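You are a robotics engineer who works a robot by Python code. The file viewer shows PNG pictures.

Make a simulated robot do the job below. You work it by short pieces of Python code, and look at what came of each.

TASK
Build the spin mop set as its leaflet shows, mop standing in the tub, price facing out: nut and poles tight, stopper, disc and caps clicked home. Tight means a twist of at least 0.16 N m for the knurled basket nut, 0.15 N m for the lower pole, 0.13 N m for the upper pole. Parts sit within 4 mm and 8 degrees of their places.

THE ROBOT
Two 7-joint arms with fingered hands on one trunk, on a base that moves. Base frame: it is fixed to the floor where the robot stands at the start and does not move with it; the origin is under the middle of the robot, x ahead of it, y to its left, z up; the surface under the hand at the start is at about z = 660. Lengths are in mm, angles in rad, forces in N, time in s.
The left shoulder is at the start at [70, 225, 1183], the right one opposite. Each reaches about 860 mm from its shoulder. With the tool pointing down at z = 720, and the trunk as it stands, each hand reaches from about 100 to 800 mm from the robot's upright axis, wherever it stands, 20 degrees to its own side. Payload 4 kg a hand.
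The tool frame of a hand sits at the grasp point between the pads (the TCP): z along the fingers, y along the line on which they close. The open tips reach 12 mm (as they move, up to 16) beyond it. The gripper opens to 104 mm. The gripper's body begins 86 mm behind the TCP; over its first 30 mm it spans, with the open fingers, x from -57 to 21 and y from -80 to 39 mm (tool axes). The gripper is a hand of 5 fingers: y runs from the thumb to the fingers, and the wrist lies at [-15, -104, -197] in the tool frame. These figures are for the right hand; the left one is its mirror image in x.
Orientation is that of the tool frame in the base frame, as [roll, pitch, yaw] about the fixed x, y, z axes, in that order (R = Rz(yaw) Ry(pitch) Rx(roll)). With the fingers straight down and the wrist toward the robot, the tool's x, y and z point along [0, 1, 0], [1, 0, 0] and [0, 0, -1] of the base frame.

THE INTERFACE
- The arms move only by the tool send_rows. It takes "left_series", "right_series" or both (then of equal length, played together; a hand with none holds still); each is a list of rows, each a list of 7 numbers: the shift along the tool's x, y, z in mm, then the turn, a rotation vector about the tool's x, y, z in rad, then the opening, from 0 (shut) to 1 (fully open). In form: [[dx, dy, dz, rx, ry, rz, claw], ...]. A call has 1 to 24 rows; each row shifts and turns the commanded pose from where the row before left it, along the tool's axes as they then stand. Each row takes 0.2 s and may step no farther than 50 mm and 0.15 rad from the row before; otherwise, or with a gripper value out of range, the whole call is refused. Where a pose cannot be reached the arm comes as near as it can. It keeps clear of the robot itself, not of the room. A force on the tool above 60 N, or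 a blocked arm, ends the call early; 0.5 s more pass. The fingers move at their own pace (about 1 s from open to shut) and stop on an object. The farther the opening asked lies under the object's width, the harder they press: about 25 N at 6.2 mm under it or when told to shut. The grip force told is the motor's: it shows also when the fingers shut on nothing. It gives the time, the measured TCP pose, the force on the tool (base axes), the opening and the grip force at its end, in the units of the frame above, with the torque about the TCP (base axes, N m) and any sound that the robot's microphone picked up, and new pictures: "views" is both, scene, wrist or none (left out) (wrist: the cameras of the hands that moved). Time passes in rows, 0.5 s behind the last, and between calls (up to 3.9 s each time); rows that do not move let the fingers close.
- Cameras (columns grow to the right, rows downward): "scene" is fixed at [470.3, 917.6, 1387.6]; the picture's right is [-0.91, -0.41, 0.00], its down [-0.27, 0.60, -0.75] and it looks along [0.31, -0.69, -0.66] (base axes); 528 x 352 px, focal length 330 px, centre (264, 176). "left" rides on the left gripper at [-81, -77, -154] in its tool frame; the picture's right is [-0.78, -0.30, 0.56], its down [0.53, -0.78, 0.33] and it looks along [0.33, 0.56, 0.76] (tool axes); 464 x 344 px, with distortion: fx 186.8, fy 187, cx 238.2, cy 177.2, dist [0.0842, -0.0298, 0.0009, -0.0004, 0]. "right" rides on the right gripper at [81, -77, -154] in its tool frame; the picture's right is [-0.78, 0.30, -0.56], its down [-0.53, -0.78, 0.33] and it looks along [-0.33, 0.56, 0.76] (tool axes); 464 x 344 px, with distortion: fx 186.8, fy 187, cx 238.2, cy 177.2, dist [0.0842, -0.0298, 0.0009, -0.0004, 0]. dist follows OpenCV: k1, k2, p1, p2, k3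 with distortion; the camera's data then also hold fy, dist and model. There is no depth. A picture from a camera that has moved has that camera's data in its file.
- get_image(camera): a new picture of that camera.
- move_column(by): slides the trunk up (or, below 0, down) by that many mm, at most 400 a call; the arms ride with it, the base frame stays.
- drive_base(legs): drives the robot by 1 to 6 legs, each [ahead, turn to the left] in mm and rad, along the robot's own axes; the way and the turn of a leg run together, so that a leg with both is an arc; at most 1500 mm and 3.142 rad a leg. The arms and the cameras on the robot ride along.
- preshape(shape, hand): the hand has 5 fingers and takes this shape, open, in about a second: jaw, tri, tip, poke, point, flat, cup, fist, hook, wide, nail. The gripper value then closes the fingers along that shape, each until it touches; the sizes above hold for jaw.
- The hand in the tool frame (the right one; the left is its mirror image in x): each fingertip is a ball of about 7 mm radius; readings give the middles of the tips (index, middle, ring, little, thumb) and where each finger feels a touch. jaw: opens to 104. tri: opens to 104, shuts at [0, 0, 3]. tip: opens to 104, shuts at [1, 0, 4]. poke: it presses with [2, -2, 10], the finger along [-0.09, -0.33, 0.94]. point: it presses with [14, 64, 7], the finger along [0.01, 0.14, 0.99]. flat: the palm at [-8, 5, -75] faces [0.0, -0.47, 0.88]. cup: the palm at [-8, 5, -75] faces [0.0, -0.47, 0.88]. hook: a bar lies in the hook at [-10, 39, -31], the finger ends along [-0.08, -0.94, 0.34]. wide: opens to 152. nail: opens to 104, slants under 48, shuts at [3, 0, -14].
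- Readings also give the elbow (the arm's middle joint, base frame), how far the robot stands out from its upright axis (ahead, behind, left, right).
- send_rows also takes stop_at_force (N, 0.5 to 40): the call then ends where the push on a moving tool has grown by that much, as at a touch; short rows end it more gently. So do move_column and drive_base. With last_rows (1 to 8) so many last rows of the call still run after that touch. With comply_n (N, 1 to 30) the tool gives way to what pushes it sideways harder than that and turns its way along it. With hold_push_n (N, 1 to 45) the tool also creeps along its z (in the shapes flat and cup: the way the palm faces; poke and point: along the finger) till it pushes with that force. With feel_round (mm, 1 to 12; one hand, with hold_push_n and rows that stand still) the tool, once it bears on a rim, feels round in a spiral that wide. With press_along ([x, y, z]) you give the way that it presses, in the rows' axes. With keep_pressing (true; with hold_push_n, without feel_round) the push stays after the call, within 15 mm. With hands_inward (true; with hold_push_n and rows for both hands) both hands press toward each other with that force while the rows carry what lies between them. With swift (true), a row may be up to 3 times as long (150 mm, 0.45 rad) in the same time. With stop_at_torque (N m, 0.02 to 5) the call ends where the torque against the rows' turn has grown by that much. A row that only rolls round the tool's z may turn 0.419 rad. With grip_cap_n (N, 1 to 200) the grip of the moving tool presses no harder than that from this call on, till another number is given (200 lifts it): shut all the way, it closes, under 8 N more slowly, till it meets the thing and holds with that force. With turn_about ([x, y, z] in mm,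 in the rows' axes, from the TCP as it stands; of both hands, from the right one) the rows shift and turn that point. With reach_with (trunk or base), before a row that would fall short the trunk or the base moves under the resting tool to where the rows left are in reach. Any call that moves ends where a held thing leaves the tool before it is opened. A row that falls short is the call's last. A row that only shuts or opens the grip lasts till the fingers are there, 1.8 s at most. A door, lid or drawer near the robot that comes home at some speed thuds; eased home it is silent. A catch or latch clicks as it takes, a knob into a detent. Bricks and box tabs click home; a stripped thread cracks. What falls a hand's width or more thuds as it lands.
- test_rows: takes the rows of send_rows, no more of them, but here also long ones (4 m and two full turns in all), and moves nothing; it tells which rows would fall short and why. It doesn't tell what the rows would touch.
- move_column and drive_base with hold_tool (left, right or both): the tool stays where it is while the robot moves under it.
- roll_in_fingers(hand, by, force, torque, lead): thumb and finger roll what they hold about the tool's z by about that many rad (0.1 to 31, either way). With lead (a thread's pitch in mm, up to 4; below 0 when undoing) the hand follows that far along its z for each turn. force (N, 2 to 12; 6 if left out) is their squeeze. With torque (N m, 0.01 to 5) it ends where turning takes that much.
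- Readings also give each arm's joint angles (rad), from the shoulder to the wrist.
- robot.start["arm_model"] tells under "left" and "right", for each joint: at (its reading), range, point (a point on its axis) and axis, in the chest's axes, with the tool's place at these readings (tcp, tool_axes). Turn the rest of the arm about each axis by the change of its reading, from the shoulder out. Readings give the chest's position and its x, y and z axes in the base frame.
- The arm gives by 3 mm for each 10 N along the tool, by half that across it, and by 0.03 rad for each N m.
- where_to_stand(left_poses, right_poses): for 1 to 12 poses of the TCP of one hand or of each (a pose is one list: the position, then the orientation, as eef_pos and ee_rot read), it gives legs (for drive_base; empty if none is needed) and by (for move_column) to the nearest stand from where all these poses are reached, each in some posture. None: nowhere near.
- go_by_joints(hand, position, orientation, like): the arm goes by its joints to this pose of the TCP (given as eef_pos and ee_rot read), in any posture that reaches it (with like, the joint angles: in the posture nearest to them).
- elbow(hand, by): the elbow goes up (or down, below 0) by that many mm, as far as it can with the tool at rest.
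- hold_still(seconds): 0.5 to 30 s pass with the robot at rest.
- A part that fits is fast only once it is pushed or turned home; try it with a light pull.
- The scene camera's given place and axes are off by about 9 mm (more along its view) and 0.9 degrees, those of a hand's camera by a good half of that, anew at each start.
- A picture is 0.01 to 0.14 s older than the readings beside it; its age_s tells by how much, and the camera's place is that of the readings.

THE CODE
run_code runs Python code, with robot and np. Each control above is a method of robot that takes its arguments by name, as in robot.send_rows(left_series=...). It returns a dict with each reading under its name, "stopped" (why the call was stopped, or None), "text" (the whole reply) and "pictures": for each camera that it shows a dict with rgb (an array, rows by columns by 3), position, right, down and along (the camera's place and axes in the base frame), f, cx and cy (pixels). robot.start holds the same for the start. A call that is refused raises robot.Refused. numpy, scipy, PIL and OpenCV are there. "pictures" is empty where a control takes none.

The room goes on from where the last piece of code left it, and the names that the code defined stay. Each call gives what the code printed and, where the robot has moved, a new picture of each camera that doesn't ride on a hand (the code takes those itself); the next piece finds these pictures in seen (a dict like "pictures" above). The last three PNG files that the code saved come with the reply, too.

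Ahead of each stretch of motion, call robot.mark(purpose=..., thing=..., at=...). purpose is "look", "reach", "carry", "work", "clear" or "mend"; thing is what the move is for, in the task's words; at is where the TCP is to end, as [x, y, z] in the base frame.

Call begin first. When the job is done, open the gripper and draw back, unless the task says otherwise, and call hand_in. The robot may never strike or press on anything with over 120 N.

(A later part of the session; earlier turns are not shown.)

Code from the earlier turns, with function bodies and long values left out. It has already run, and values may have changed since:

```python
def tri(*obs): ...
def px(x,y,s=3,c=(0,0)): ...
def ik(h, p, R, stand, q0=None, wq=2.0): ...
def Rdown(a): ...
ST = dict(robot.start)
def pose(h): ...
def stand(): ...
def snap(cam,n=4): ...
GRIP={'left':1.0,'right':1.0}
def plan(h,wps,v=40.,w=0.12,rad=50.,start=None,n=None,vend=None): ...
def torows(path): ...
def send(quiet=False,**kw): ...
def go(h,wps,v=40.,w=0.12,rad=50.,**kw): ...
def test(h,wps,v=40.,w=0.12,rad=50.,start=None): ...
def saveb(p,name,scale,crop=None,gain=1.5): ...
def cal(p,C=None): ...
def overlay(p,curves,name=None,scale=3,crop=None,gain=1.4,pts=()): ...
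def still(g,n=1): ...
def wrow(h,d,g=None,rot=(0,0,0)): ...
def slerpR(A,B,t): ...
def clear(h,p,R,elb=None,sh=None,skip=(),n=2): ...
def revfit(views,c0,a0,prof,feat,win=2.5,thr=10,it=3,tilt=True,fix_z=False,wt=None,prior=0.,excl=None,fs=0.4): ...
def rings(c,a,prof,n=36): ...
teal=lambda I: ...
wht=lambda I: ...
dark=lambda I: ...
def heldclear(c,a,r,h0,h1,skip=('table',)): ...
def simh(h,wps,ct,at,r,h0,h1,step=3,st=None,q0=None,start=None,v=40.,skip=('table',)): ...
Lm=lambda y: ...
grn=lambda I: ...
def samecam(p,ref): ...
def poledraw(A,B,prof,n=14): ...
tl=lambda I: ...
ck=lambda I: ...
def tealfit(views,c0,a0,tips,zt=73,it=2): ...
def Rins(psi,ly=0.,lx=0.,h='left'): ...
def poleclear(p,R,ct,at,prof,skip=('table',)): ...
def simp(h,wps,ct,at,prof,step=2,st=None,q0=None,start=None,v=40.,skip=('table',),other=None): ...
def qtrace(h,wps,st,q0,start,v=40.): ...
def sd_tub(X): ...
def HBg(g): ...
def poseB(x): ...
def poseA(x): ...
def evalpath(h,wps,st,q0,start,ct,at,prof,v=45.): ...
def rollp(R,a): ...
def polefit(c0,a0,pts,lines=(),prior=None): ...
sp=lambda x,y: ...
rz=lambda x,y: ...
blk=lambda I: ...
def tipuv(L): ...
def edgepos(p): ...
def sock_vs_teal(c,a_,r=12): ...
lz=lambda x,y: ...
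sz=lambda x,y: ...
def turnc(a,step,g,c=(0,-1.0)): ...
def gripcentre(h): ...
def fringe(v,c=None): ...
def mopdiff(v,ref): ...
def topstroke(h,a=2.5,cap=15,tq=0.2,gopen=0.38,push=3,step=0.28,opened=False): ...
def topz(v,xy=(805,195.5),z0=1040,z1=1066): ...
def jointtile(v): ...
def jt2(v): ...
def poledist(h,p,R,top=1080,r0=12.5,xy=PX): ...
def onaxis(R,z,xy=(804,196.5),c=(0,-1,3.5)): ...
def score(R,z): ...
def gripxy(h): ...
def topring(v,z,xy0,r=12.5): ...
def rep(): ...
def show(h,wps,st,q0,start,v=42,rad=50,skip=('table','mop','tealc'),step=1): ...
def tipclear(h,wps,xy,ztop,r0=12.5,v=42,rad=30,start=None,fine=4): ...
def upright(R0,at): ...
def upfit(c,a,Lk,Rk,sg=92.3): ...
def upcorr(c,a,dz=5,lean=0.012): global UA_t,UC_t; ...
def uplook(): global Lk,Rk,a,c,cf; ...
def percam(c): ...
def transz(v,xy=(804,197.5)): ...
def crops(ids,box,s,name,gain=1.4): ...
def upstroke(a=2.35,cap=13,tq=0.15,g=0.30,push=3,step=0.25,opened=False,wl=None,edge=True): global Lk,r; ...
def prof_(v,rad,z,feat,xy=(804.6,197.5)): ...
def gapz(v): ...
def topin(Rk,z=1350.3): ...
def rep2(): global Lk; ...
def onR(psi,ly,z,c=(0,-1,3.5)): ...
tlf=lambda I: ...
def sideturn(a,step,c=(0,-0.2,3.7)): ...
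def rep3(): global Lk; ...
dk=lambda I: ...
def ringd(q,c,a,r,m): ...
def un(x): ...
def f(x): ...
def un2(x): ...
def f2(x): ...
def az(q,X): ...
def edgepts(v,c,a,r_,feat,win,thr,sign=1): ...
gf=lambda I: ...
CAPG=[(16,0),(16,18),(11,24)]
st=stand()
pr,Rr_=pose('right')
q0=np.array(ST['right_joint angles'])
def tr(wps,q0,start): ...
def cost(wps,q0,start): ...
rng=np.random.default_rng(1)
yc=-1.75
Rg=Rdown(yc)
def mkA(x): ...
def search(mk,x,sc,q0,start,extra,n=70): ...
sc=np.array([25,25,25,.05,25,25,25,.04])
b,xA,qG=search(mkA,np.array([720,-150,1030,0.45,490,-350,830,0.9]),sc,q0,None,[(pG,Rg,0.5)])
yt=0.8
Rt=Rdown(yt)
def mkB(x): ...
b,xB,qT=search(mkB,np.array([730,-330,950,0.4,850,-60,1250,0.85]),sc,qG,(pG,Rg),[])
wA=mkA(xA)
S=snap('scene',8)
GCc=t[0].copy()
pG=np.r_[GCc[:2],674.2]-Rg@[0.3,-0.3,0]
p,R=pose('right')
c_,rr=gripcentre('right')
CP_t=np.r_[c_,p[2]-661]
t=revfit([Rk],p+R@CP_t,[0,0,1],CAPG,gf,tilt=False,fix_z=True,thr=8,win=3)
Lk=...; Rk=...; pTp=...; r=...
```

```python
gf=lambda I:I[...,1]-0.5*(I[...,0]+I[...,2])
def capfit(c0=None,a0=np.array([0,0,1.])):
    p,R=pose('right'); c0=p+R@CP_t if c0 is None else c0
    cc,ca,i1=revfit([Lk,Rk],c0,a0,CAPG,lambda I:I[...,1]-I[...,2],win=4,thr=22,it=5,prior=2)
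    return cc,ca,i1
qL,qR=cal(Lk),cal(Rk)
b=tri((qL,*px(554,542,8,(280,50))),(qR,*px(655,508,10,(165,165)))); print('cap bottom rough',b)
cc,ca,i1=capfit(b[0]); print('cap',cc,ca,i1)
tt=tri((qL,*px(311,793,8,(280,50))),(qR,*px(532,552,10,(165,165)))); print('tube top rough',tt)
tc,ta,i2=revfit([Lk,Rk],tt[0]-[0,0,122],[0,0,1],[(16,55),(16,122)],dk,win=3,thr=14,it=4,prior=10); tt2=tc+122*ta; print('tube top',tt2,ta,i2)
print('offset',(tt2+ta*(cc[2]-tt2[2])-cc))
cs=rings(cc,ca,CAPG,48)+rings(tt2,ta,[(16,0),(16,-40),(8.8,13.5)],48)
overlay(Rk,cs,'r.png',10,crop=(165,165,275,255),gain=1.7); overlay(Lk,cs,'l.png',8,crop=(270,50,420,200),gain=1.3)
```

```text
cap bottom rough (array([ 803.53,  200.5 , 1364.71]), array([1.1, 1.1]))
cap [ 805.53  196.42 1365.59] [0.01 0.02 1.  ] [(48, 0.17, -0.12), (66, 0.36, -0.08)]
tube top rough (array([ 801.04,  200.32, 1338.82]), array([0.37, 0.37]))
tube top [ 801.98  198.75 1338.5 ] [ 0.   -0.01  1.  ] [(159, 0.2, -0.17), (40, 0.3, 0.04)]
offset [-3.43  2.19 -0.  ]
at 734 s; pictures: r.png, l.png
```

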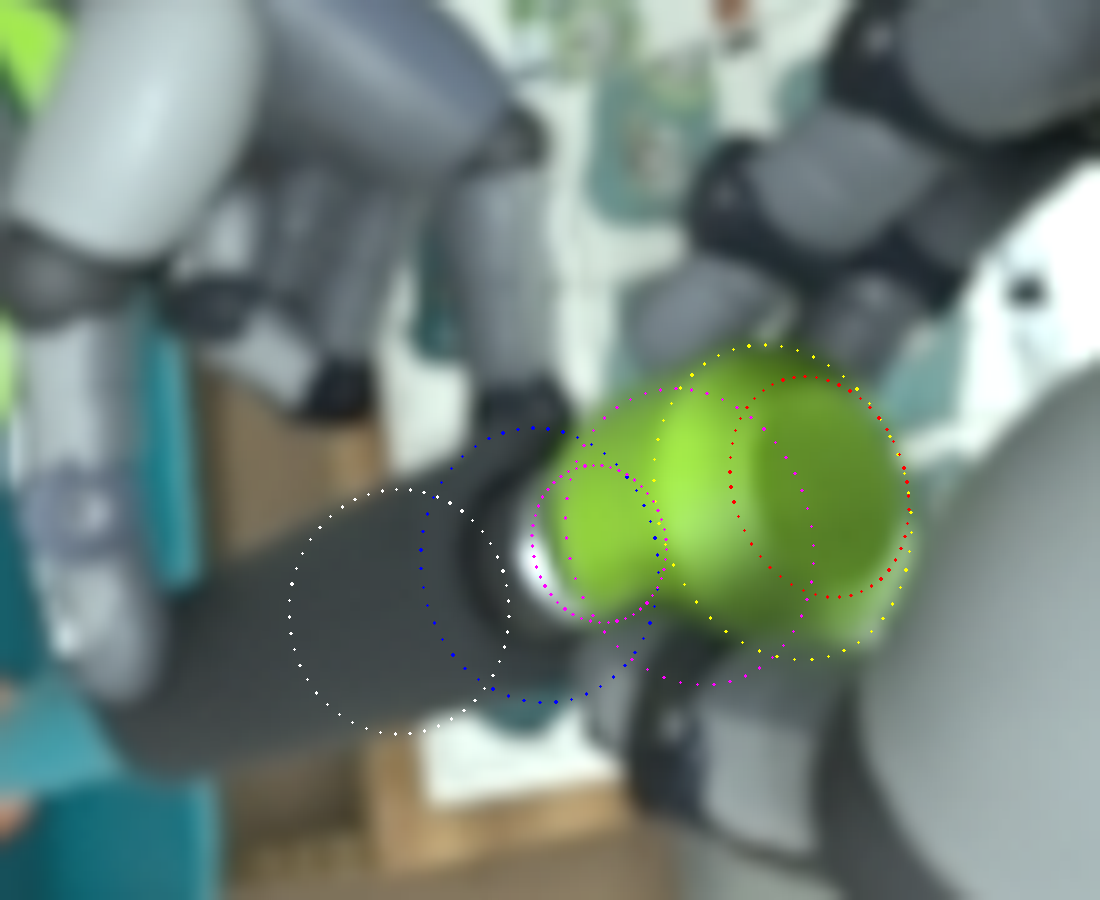

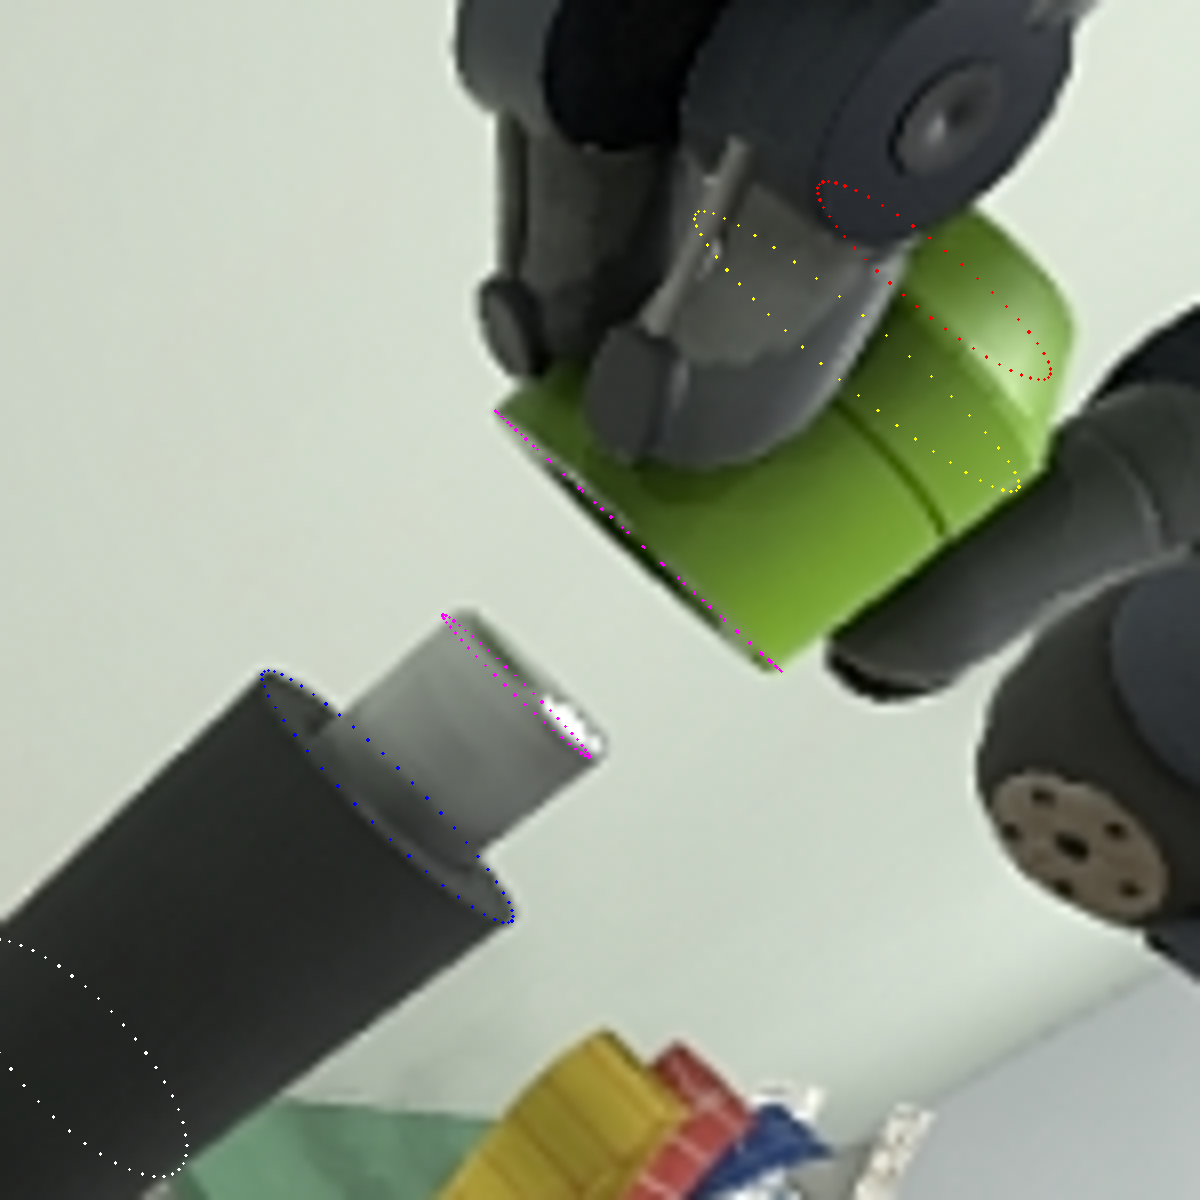

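```python
print(GRIP)
print(pose('right'));print(pose('left'))
print(cc,ca,tt2,ta,CP_t)
```

```text
{'left': 0, 'right': 0}
(array([ 805.7,  200.2, 1380.6]), array([[-0.72,  0.7 , -0.01],
       [ 0.7 ,  0.72,  0.  ],
       [ 0.01, -0.  , -1.  ]]))
(array([ 804.9,  204.3, 1244.9]), array([[ 0.09,  0.95, -0.31],
       [ 0.24, -0.32, -0.91],
       [-0.97,  0.01, -0.26]]))
[ 805.53  196.42 1365.59] [0.01 0.02 1.  ] [ 801.98  198.75 1338.5 ] [ 0.   -0.01  1.  ] [-2.85 -2.89 15.  ]
at 734 s; pictures: none, as the robot has not moved
```

```python
Lk=snap('left',4);Rk=snap('right',4);Sk=snap('scene',4)
saveb(Lk,'l.png',8,crop=(280,50,420,180))
saveb(Rk,'r.png',2)
saveb(Sk,'s.png',2,gain=1.0)
print(capfit()[:2])
print(ST['right_fingertips'],ST['left_force'] if 'left_force' in ST else [k for k in ST])
```

```text
(array([ 805.45,  196.44, 1365.49]), array([0.01, 0.02, 1.  ]))
[[8.5, 13.6, 4.4], [-7.2, 16.8, 3.4], [-25.1, -4.9, -66.1], [-37.0, -6.1, -71.6], [0.1, -21.9, 2.7]] ['stopped', 'text', 'time_s', 'left_eef_pos', 'left_ee_rot', 'left_contact_force', 'left_wrist_torque', 'left_finger_gap', 'left_grasp_force', 'left_shape', 'left_fingertips', 'left_joint angles', 'left_elbow', 'right_eef_pos', 'right_ee_rot', 'right_contact_force', 'right_wrist_torque', 'right_finger_gap', 'right_grasp_force', 'right_shape', 'right_fingertips', 'right_joint angles', 'right_elbow', 'trunk travel left (down, up)', 'robot x, y, heading', 'stands out', 'chest position', 'chest axes', 'pictures', 'arm_model', "left joints allow a turn about the tool's z of", 'left_touch', "right joints allow a turn about the tool's z of", 'stopped in row 8 (left hand)', 'left_mean force', 'right_mean force', 'stopped in row 5 (left hand)', 'right_touch', 'stopped in row 7 (right hand)', 'stopped in row 13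 (right hand)', 'stopped in row 8 (right hand)', 'stopped in row 3 (right hand)', 'stopped in row 9 (left hand)', 'stopped in row 3 (left hand)', 'stopped in row 7 (left hand)', 'stopped in row 15 (left hand)', 'stopped in row 16 (right hand)', 'right hand out of reach, approached as far as the arm can', 'stopped in row 6 (right hand)', 'stopped in row 10 (right hand)', 'stopped in row 4 (right hand)', 'stopped in row 11 (left hand)', 'stopped in row 14 (right hand)', 'stopped in row 12 (right hand)', 'stopped in row 6 (left hand)']
at 734 s; pictures: l.png, r.png, s.png
```

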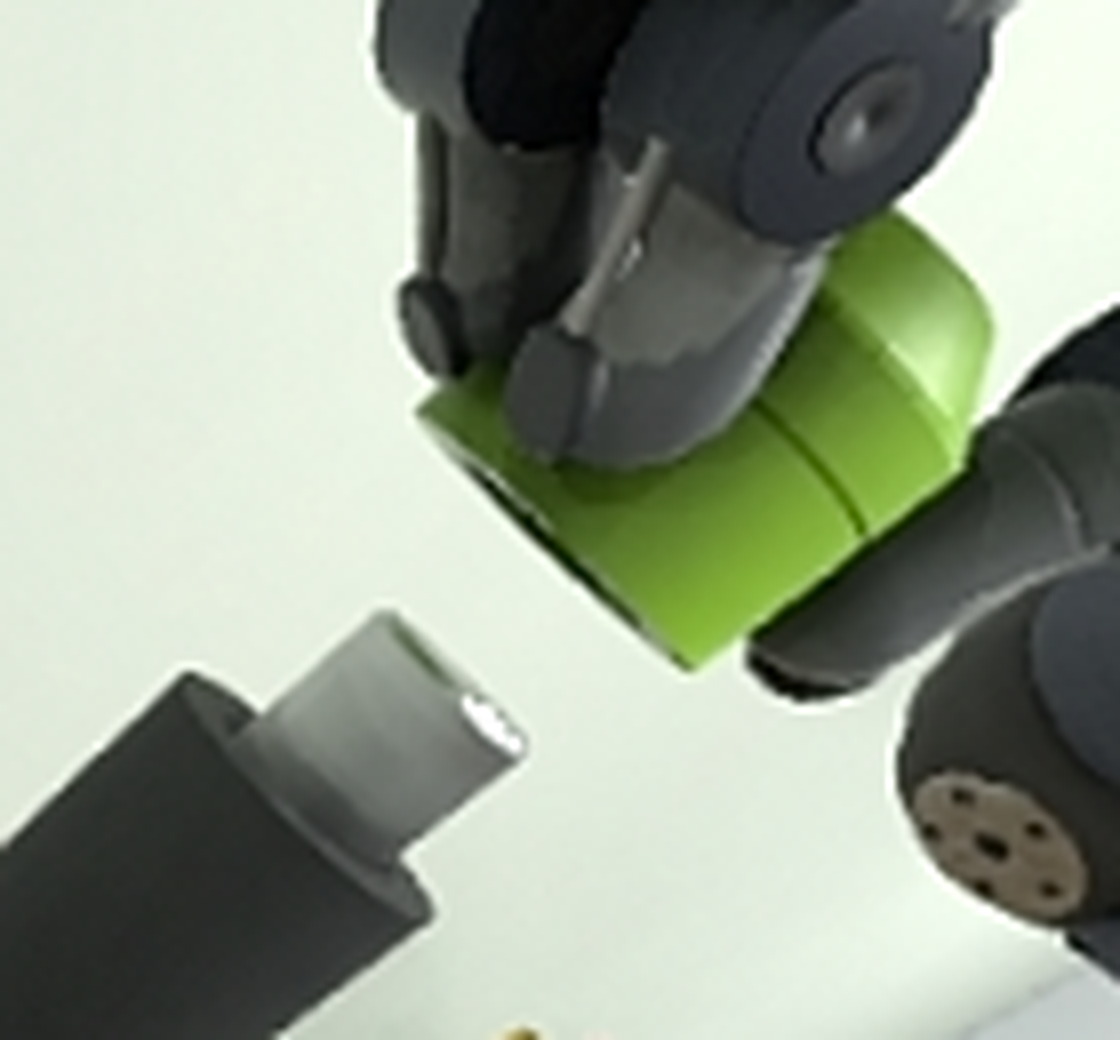

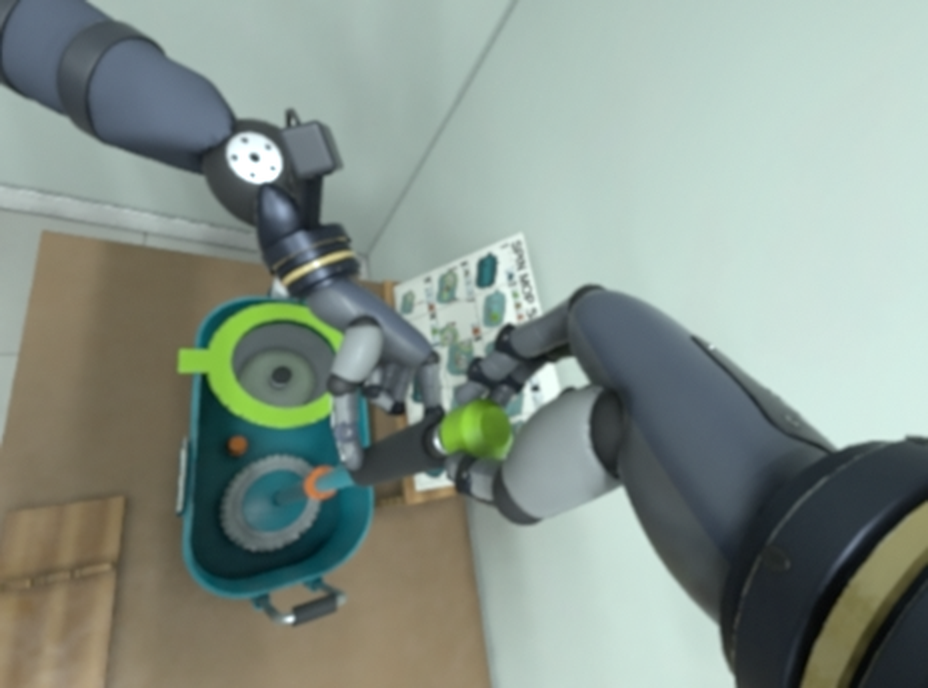

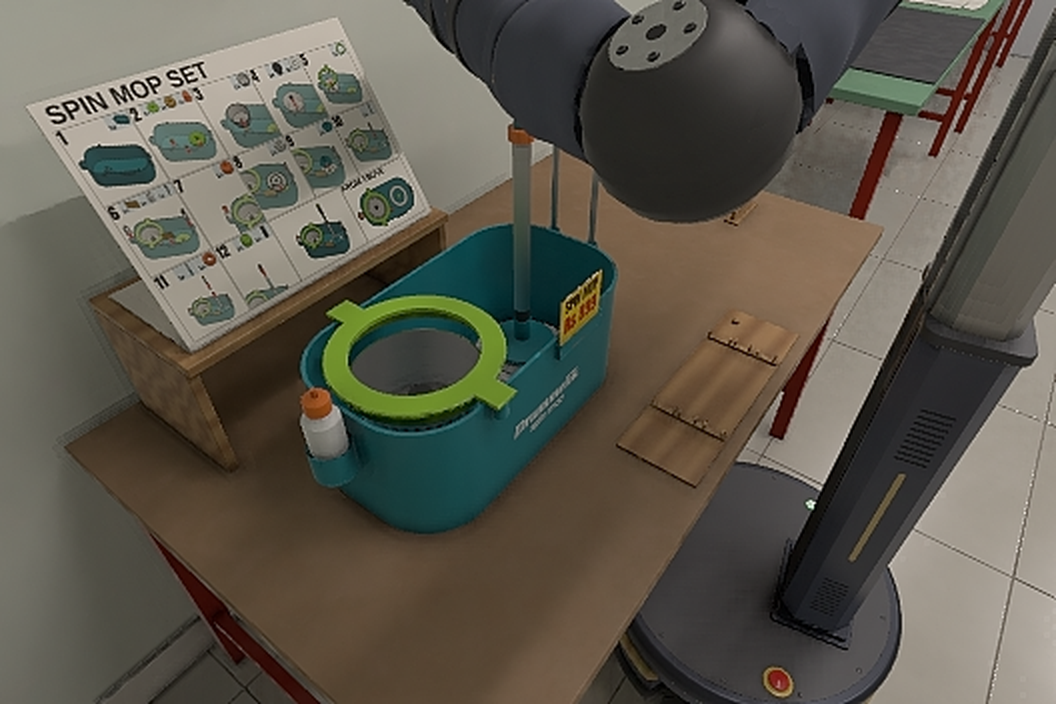

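```python
p,R=pose('right')
robot.mark(purpose='carry',thing='green cap',at=[float(p[0]-3.8),float(p[1]+1.2),float(p[2]-27)])
r=send(right=[wrow('right',[-2.4,0.8,-3.5]),wrow('right',[-1.4,0.4,-4.5])],stop_at_force=2.5)
Lk=snap('left',4);Rk=snap('right',4)
saveb(Lk,'l.png',8,crop=(280,50,420,180))
saveb(Rk,'r.png',10,crop=(190,175,290,255))
cc,ca,_=capfit();print(cc,ca)
print(CAPG)
```

```text
t=735.0 stopped=None
 right p=[ 802.5  203.2 1371.3] yaw=0.799 z=[-0.005, 0.005, -1.0] F=[-0.1, 0.9, 0.8] T=[-0.03, 0.01, 0.03] gap=19.0 gf=17.7 elbow=[753.3, -153.3, 1420.1] q=[1.48, 0.19, -1.05, 1.9, 1.16, -1.62, 0.75]
 left_touch: [[-7.3, 15.2, 3.3], [8.6, 14.3, 5.1], -, -, [-0.6, -16.0, 4.7]] | right_touch: [[6.8, 9.7, 3.4], [-7.8, 14.7, 2.8], -, -, [-0.7, -17.2, 2.7]] | right joints allow a turn about the tool's z of: [2.094, -2.618]
[ 802.3   197.66 1357.23] [-0.   -0.03  1.  ]
[(16, 0), (16, 18), (11, 24)]
at 735 s; pictures: scene, l.png, r.png
```

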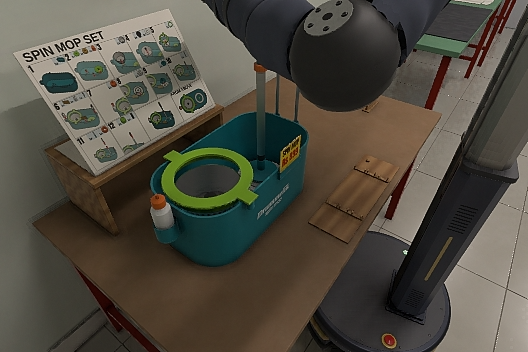

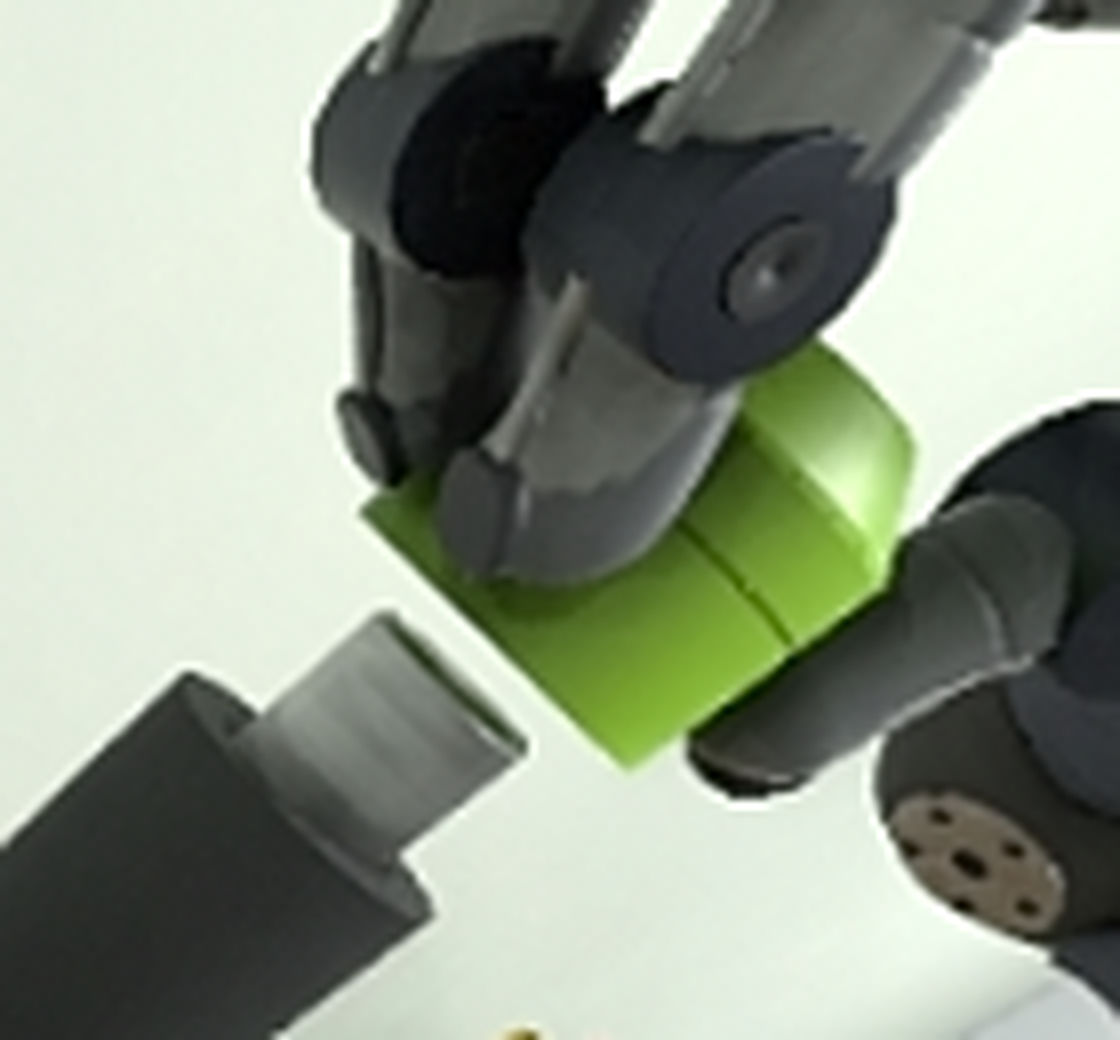

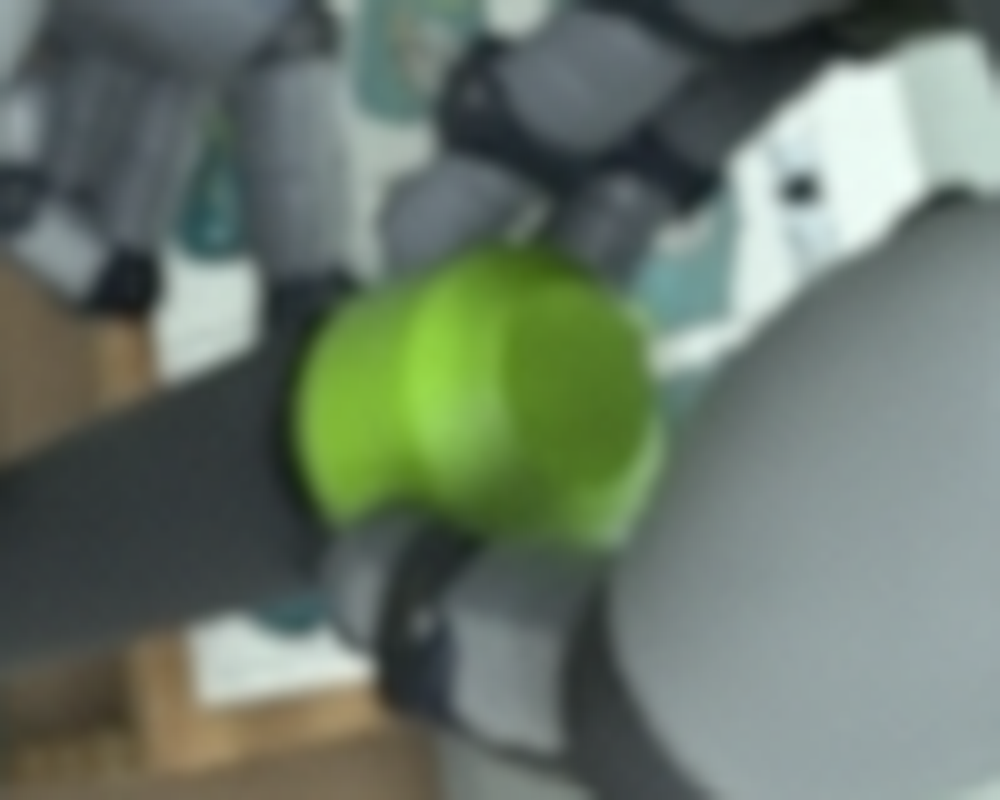

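```python
r=send(right=[wrow('right',[0,0,-2.0])]*9,stop_at_force=2.5)
print(r.get('heard'),ST['left_contact_force'])
Lk=snap('left',4);Rk=snap('right',4)
saveb(Lk,'l.png',8,crop=(280,50,420,180))
saveb(Rk,'r.png',10,crop=(190,175,290,255))
cc,ca,_=capfit();print(cc,ca)
```

```text
t=737.6 stopped=stopped in row 9 (right hand): the force on the tool changed by as much as was asked; the commanded pose now lies on the row's line, as far along as the tool got
 right p=[ 803.1  203.1 1355.4] yaw=0.799 z=[-0.005, 0.004, -1.0] F=[0.1, 0.3, 0.5] T=[0.03, -0.03, 0.01] gap=19.5 gf=18.0 elbow=[750.3, -158.4, 1409.9] q=[1.44, 0.2, -1.08, 1.92, 1.13, -1.6, 0.75]
 left_touch: [[-8.9, 14.9, 2.9], [8.3, 13.9, 4.7], -, -, [0.5, -15.5, 3.9]] | right_touch: [[7.8, 10.5, 2.6], [-9.1, 12.7, 2.8], -, -, [-0.2, -17.1, 1.8]] | right joints allow a turn about the tool's z of: [2.269, -2.618] | stopped in row 9 (right hand): the force on the tool changed by as much as was asked; the commanded pose now lies on the row's line, as far along as the tool got
None [0.8, -0.6, 2.1]
[ 801.54  197.5  1341.46] [ 0.02 -0.03  1.  ]
at 738 s; pictures: scene, l.png, r.png
```

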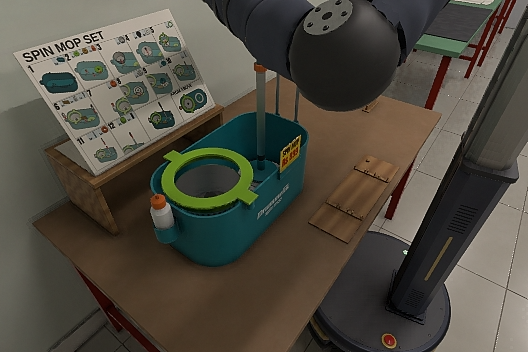

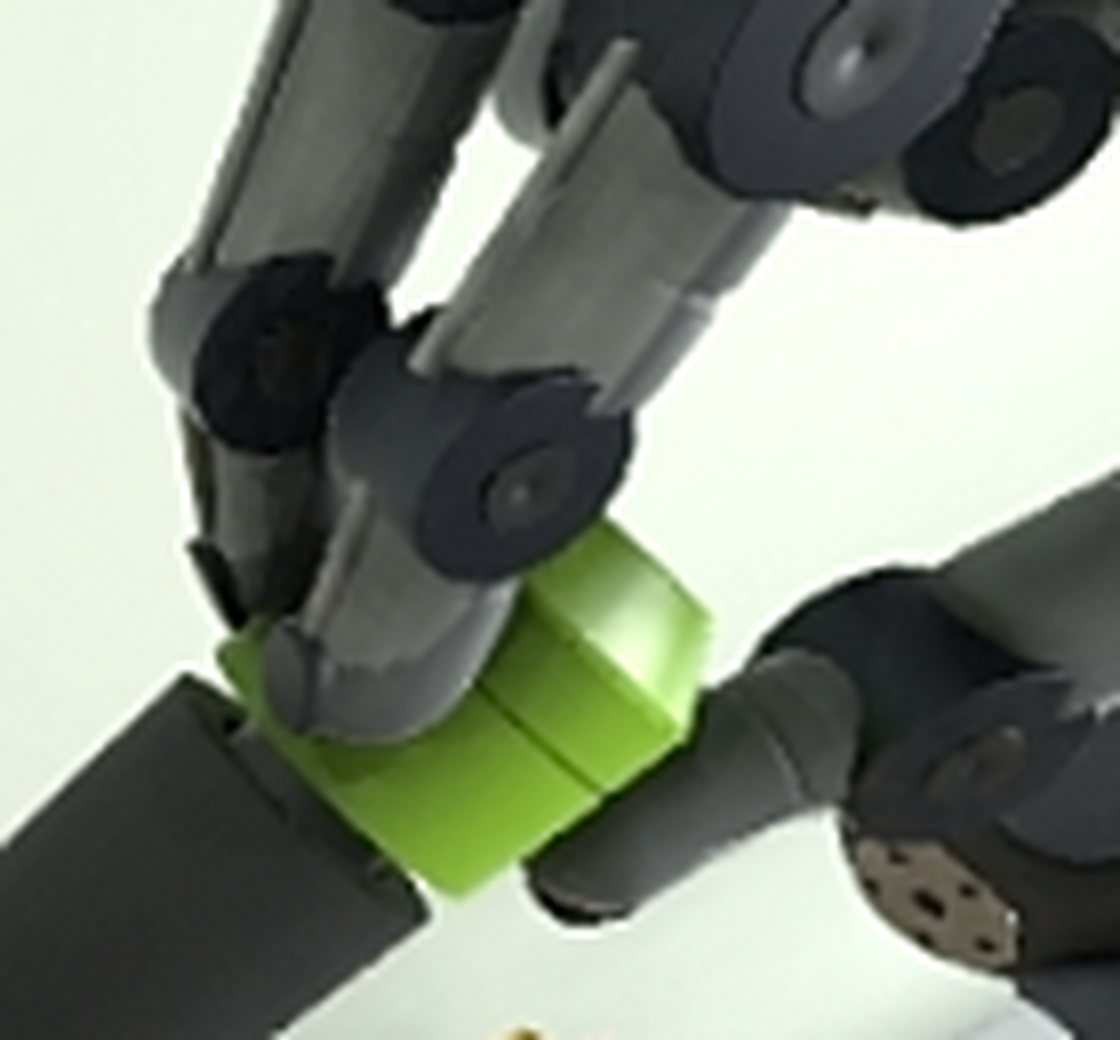

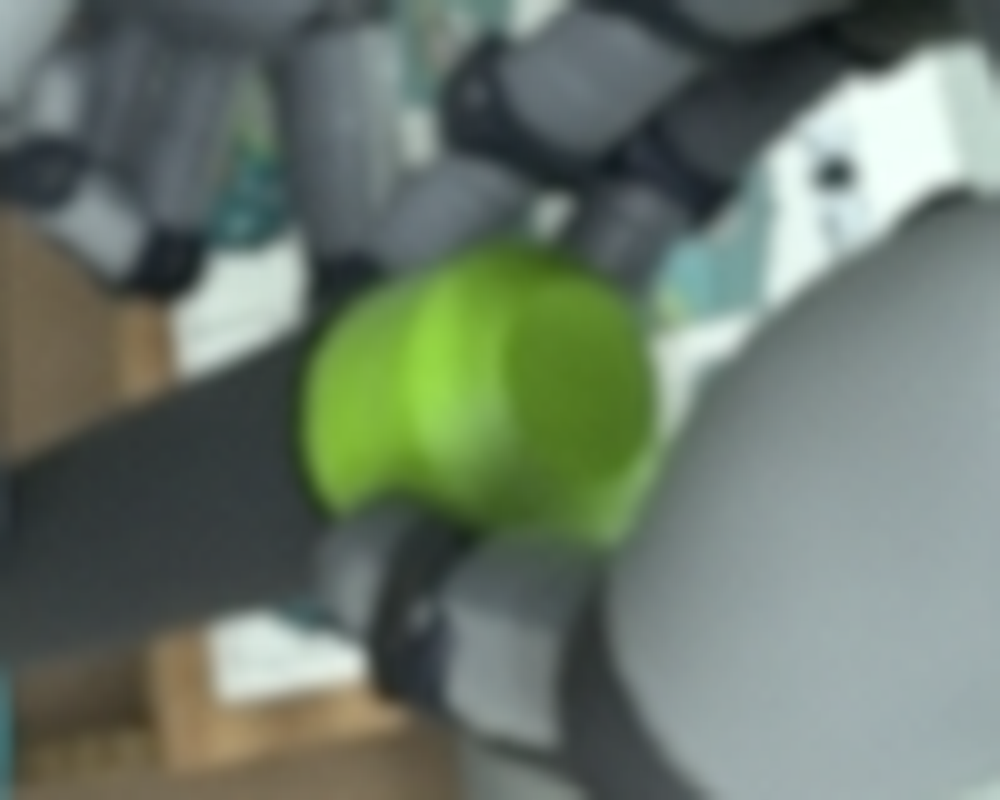

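```python
p,R=pose('right')
robot.mark(purpose='work',thing='green cap',at=[float(p[0]),float(p[1]),float(p[2]-3.5)])
r=send(right=[wrow('right',[0,0,-1.2])]*7,stop_at_force=14)
print(r.get('heard'),ST['left_contact_force'])
print(r['text'][:600])
Lk=snap('left',4);Rk=snap('right',4)
saveb(Lk,'l.png',8,crop=(280,50,420,180))
saveb(Rk,'r.png',10,crop=(190,175,290,255))
cc,ca,_=capfit();print(cc,ca)
```

```text
t=739.3 stopped=None
 right p=[ 802.3  202.3 1353.2] yaw=0.801 z=[-0.003, 0.009, -1.0] F=[-2.1, 0.6, 12.8] T=[-0.05, 0.03, 0.0] gap=20.1 gf=18.1 elbow=[749.9, -158.8, 1405.8] q=[1.44, 0.2, -1.08, 1.92, 1.13, -1.59, 0.75]
 left_touch: [[-9.6, 15.8, 2.9], [7.8, 15.1, 4.7], -, -, [-0.3, -15.0, 4.9]] | right_touch: [[7.0, 10.1, 3.5], [-9.1, 12.9, 3.0], -, -, [-1.3, -17.8, 2.4]] | right joints allow a turn about the tool's z of: [2.269, -2.793] | heard: snap
snap [2.4, -2.2, 1.9]
time_s: 739.3
left_eef_pos: [804.4, 203.2, 1245.1]
left_ee_rot: [3.116, 1.307, 1.218]
left_contact_force: [2.4, -2.2, 1.9]
left_wrist_torque: [0.0, 0.01, -0.01]
left_finger_gap: 25.8
left_grasp_force: 9.4
left_shape: tri
left_fingertips: [[-9.5, 21.2, 4.2], [9.5, 19.1, 3.0], [25.6, -4.2, -66.4], [36.5, -5.8, -71.1], [-0.3, -21.4, 2.2]]
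left_touch: [[-9.6, 15.8, 2.9], [7.8, 15.1, 4.7], -, -, [-0.3, -15.0, 4.9]]
left_joint angles: [0.401, 1.002, -0.658, 2.002, 2.105, -0.567, 0.284]
left_elbow: [528.1, 617.6, 1273.7]
right_eef_pos: [802.3, 202.3, 1353.2]
right_ee_rot: [3.137, -0.008, 2.372]
right
[ 801.8   198.49 1339.42] [-0. -0.  1.]
at 739 s; pictures: scene, l.png, r.png
```

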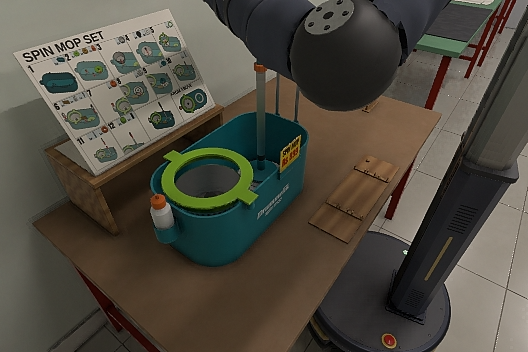

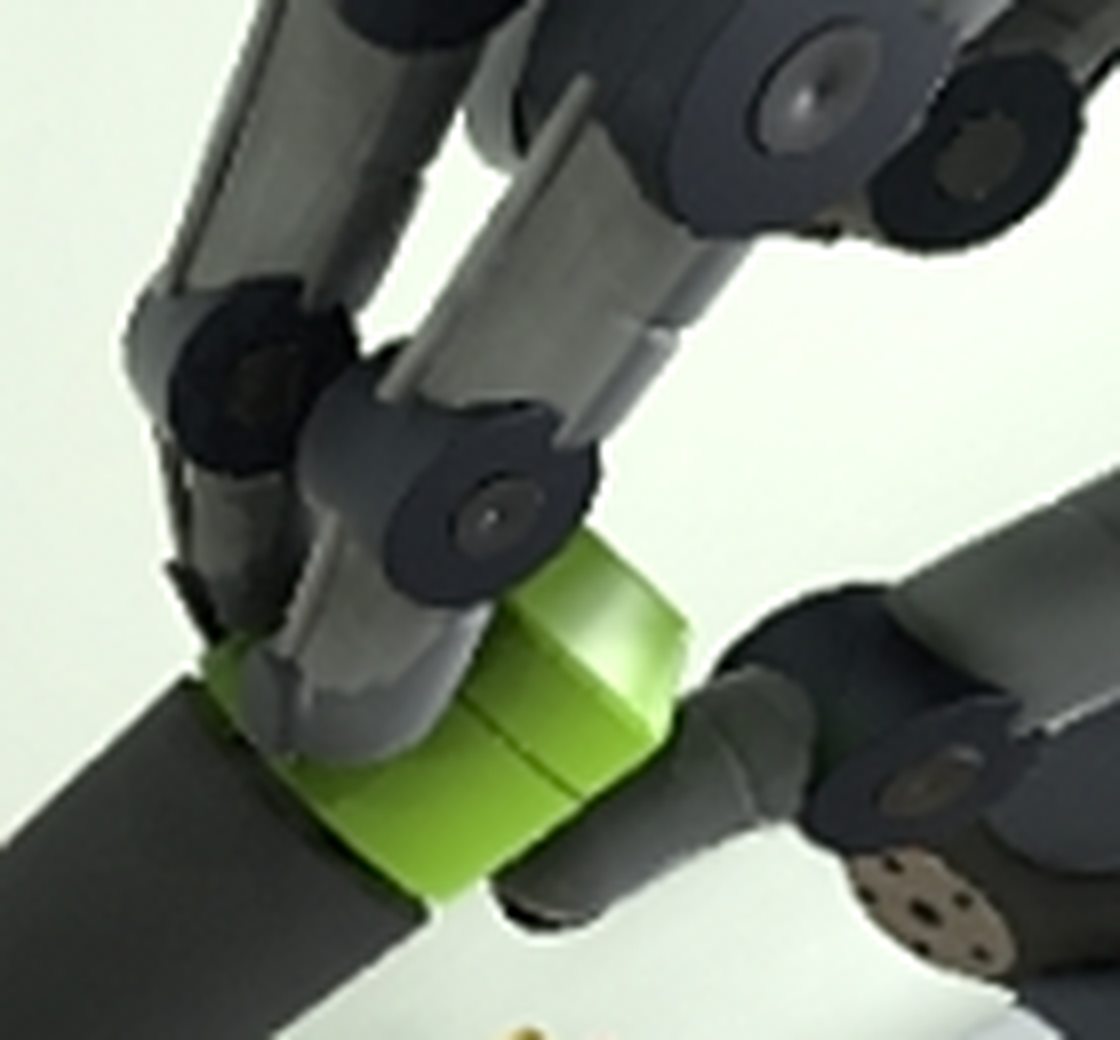

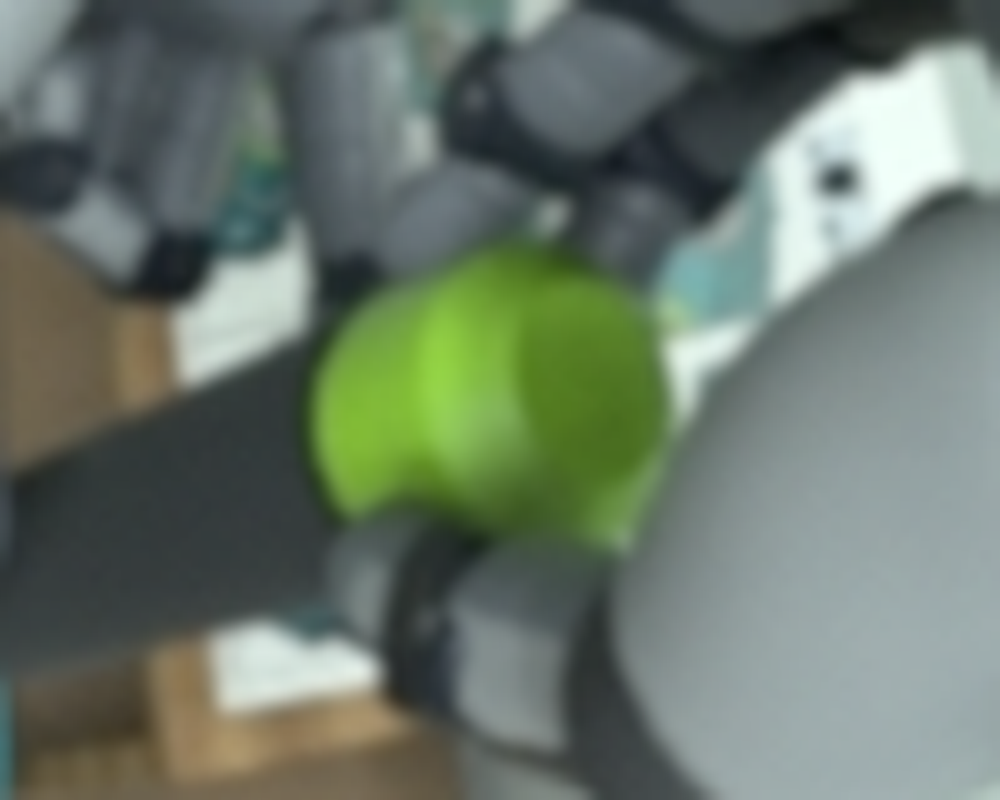

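```python
r=send(right=[wrow('right',[0.3,0,1.9])]*3+still(0,2))
print(r.get('heard'),ST['left_contact_force'],ST.get('right_mean force'))
Lk=snap('left',4)
saveb(Lk,'l.png',8,crop=(280,50,420,180))
```

```text
t=740.3 stopped=None
 right p=[ 802.3  202.4 1354.3] yaw=0.800 z=[-0.007, 0.006, -1.0] F=[-2.2, 0.9, 2.8] T=[0.0, 0.03, -0.03] gap=20.0 gf=17.9 elbow=[750.2, -157.3, 1407.4] q=[1.44, 0.2, -1.08, 1.92, 1.13, -1.6, 0.75]
 left_touch: [[-8.8, 16.4, 2.7], [8.3, 15.5, 5.0], -, -, [0.2, -15.4, 4.0]] | right_touch: [[5.9, 8.6, 3.4], [-8.8, 13.0, 2.9], -, -, [-1.0, -16.5, 2.3]] | right joints allow a turn about the tool's z of: [2.269, -2.793]
None [2.3, -1.1, 0.9] [-2.2, 1.1, 2.92]
at 740 s; pictures: scene, l.png
```

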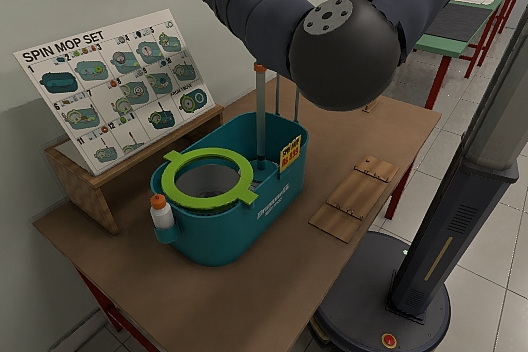

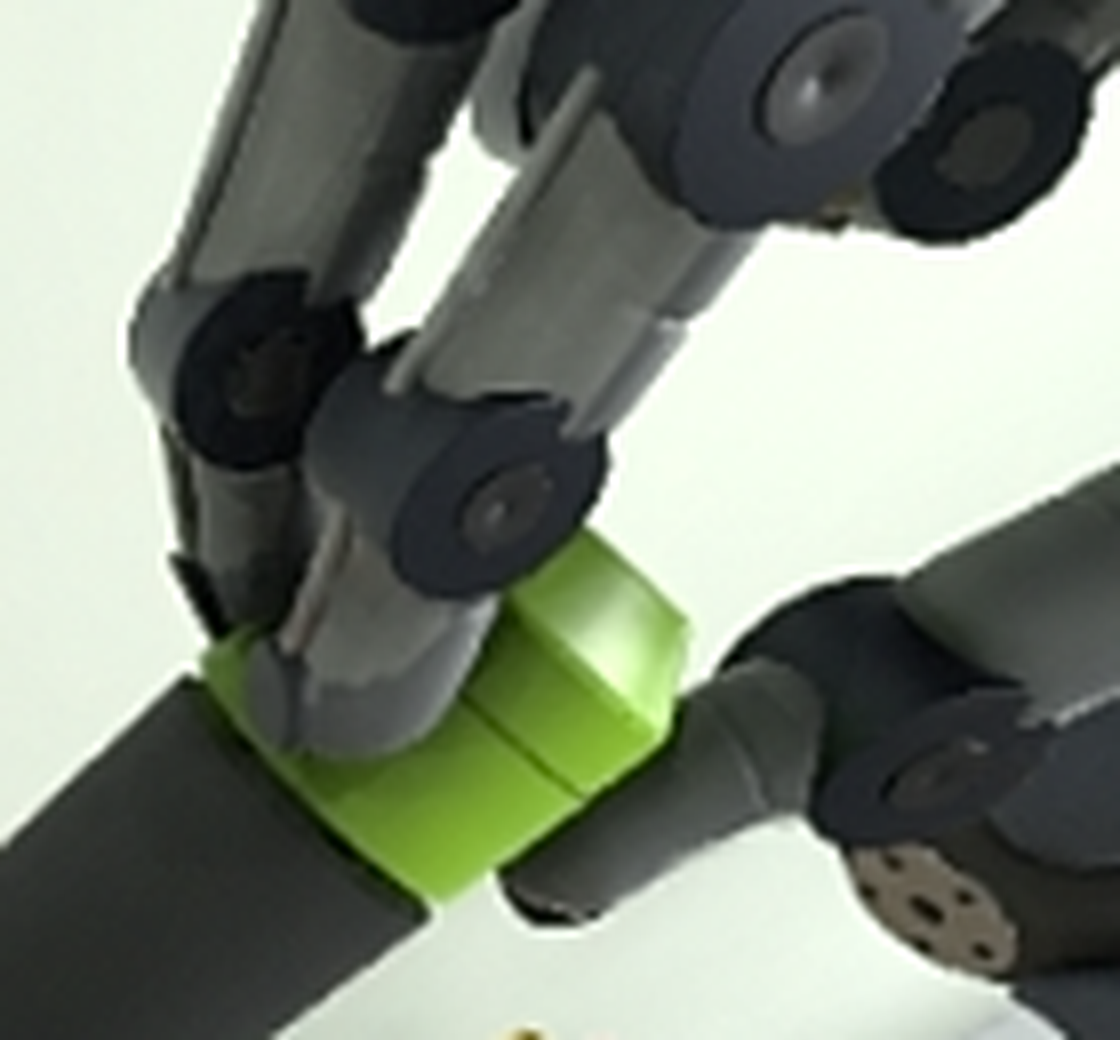

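```python
r=send(right=[wrow('right',[-0.3,0,1.4])]*2+still(0,2))
print(r.get('heard'),ST['left_contact_force'],ST.get('right_mean force'))
Lk=snap('left',4)
saveb(Lk,'l.png',8,crop=(280,50,420,180))
pr,Rr=pose('right');pl,Rl=pose('left')
wr=[(pr+[0,0,50],Rr,0.55),(pr+[-70,-170,55],Rr,0.7)]
wl=[(pl-60*Rl[:,2]*[1,1,0]/0.965,Rl,0.6),(pl+[-10,180,0],Rl,0.7)]
g0=dict(GRIP); GRIP['left']=0.5;GRIP['right']=0.5
test('right',wr,rad=25);test('left',wl,rad=25)
print(tipclear('right',wr,(802,198.5),1366,r0=16,rad=25),tipclear('left',wl,(803,199),1366,r0=14,rad=25))
GRIP.update(g0)
```

```text
t=741.2 stopped=None
 right p=[ 803.   202.2 1354.5] yaw=0.799 z=[-0.005, 0.004, -1.0] F=[-0.9, 1.2, -4.0] T=[0.02, 0.01, 0.01] gap=19.3 gf=17.9 elbow=[747.6, -159.5, 1410.6] q=[1.44, 0.2, -1.08, 1.92, 1.13, -1.6, 0.75]
 left_touch: [[-9.1, 16.2, 3.5], [7.7, 14.0, 4.5], -, -, [-0.9, -16.9, 4.7]] | right_touch: [[6.6, 8.7, 2.3], [-8.0, 13.3, 2.3], -, -, [-1.0, -16.6, 1.8]] | right joints allow a turn about the tool's z of: [2.269, -2.618]
None [1.0, -2.2, 1.7] [-1.06, 0.94, -3.82]
every row is in reach
right fingertips at the last pose, as now bent (base frame): [[735.0, 47.0, 1408.0], [751.0, 37.0, 1409.0], [747.0, 11.0, 1478.0], [755.0, 2.0, 1483.0], [718.0, 15.0, 1409.0]]
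every row is in reach
left fingertips at the last pose, as now bent (base frame): [[813.0, 372.0, 1253.0], [814.0, 377.0, 1235.0], [815.0, 452.0, 1238.0], [817.0, 460.0, 1227.0], [775.0, 388.0, 1244.0]]
6.7 10.1
at 741 s; pictures: scene, l.png
```

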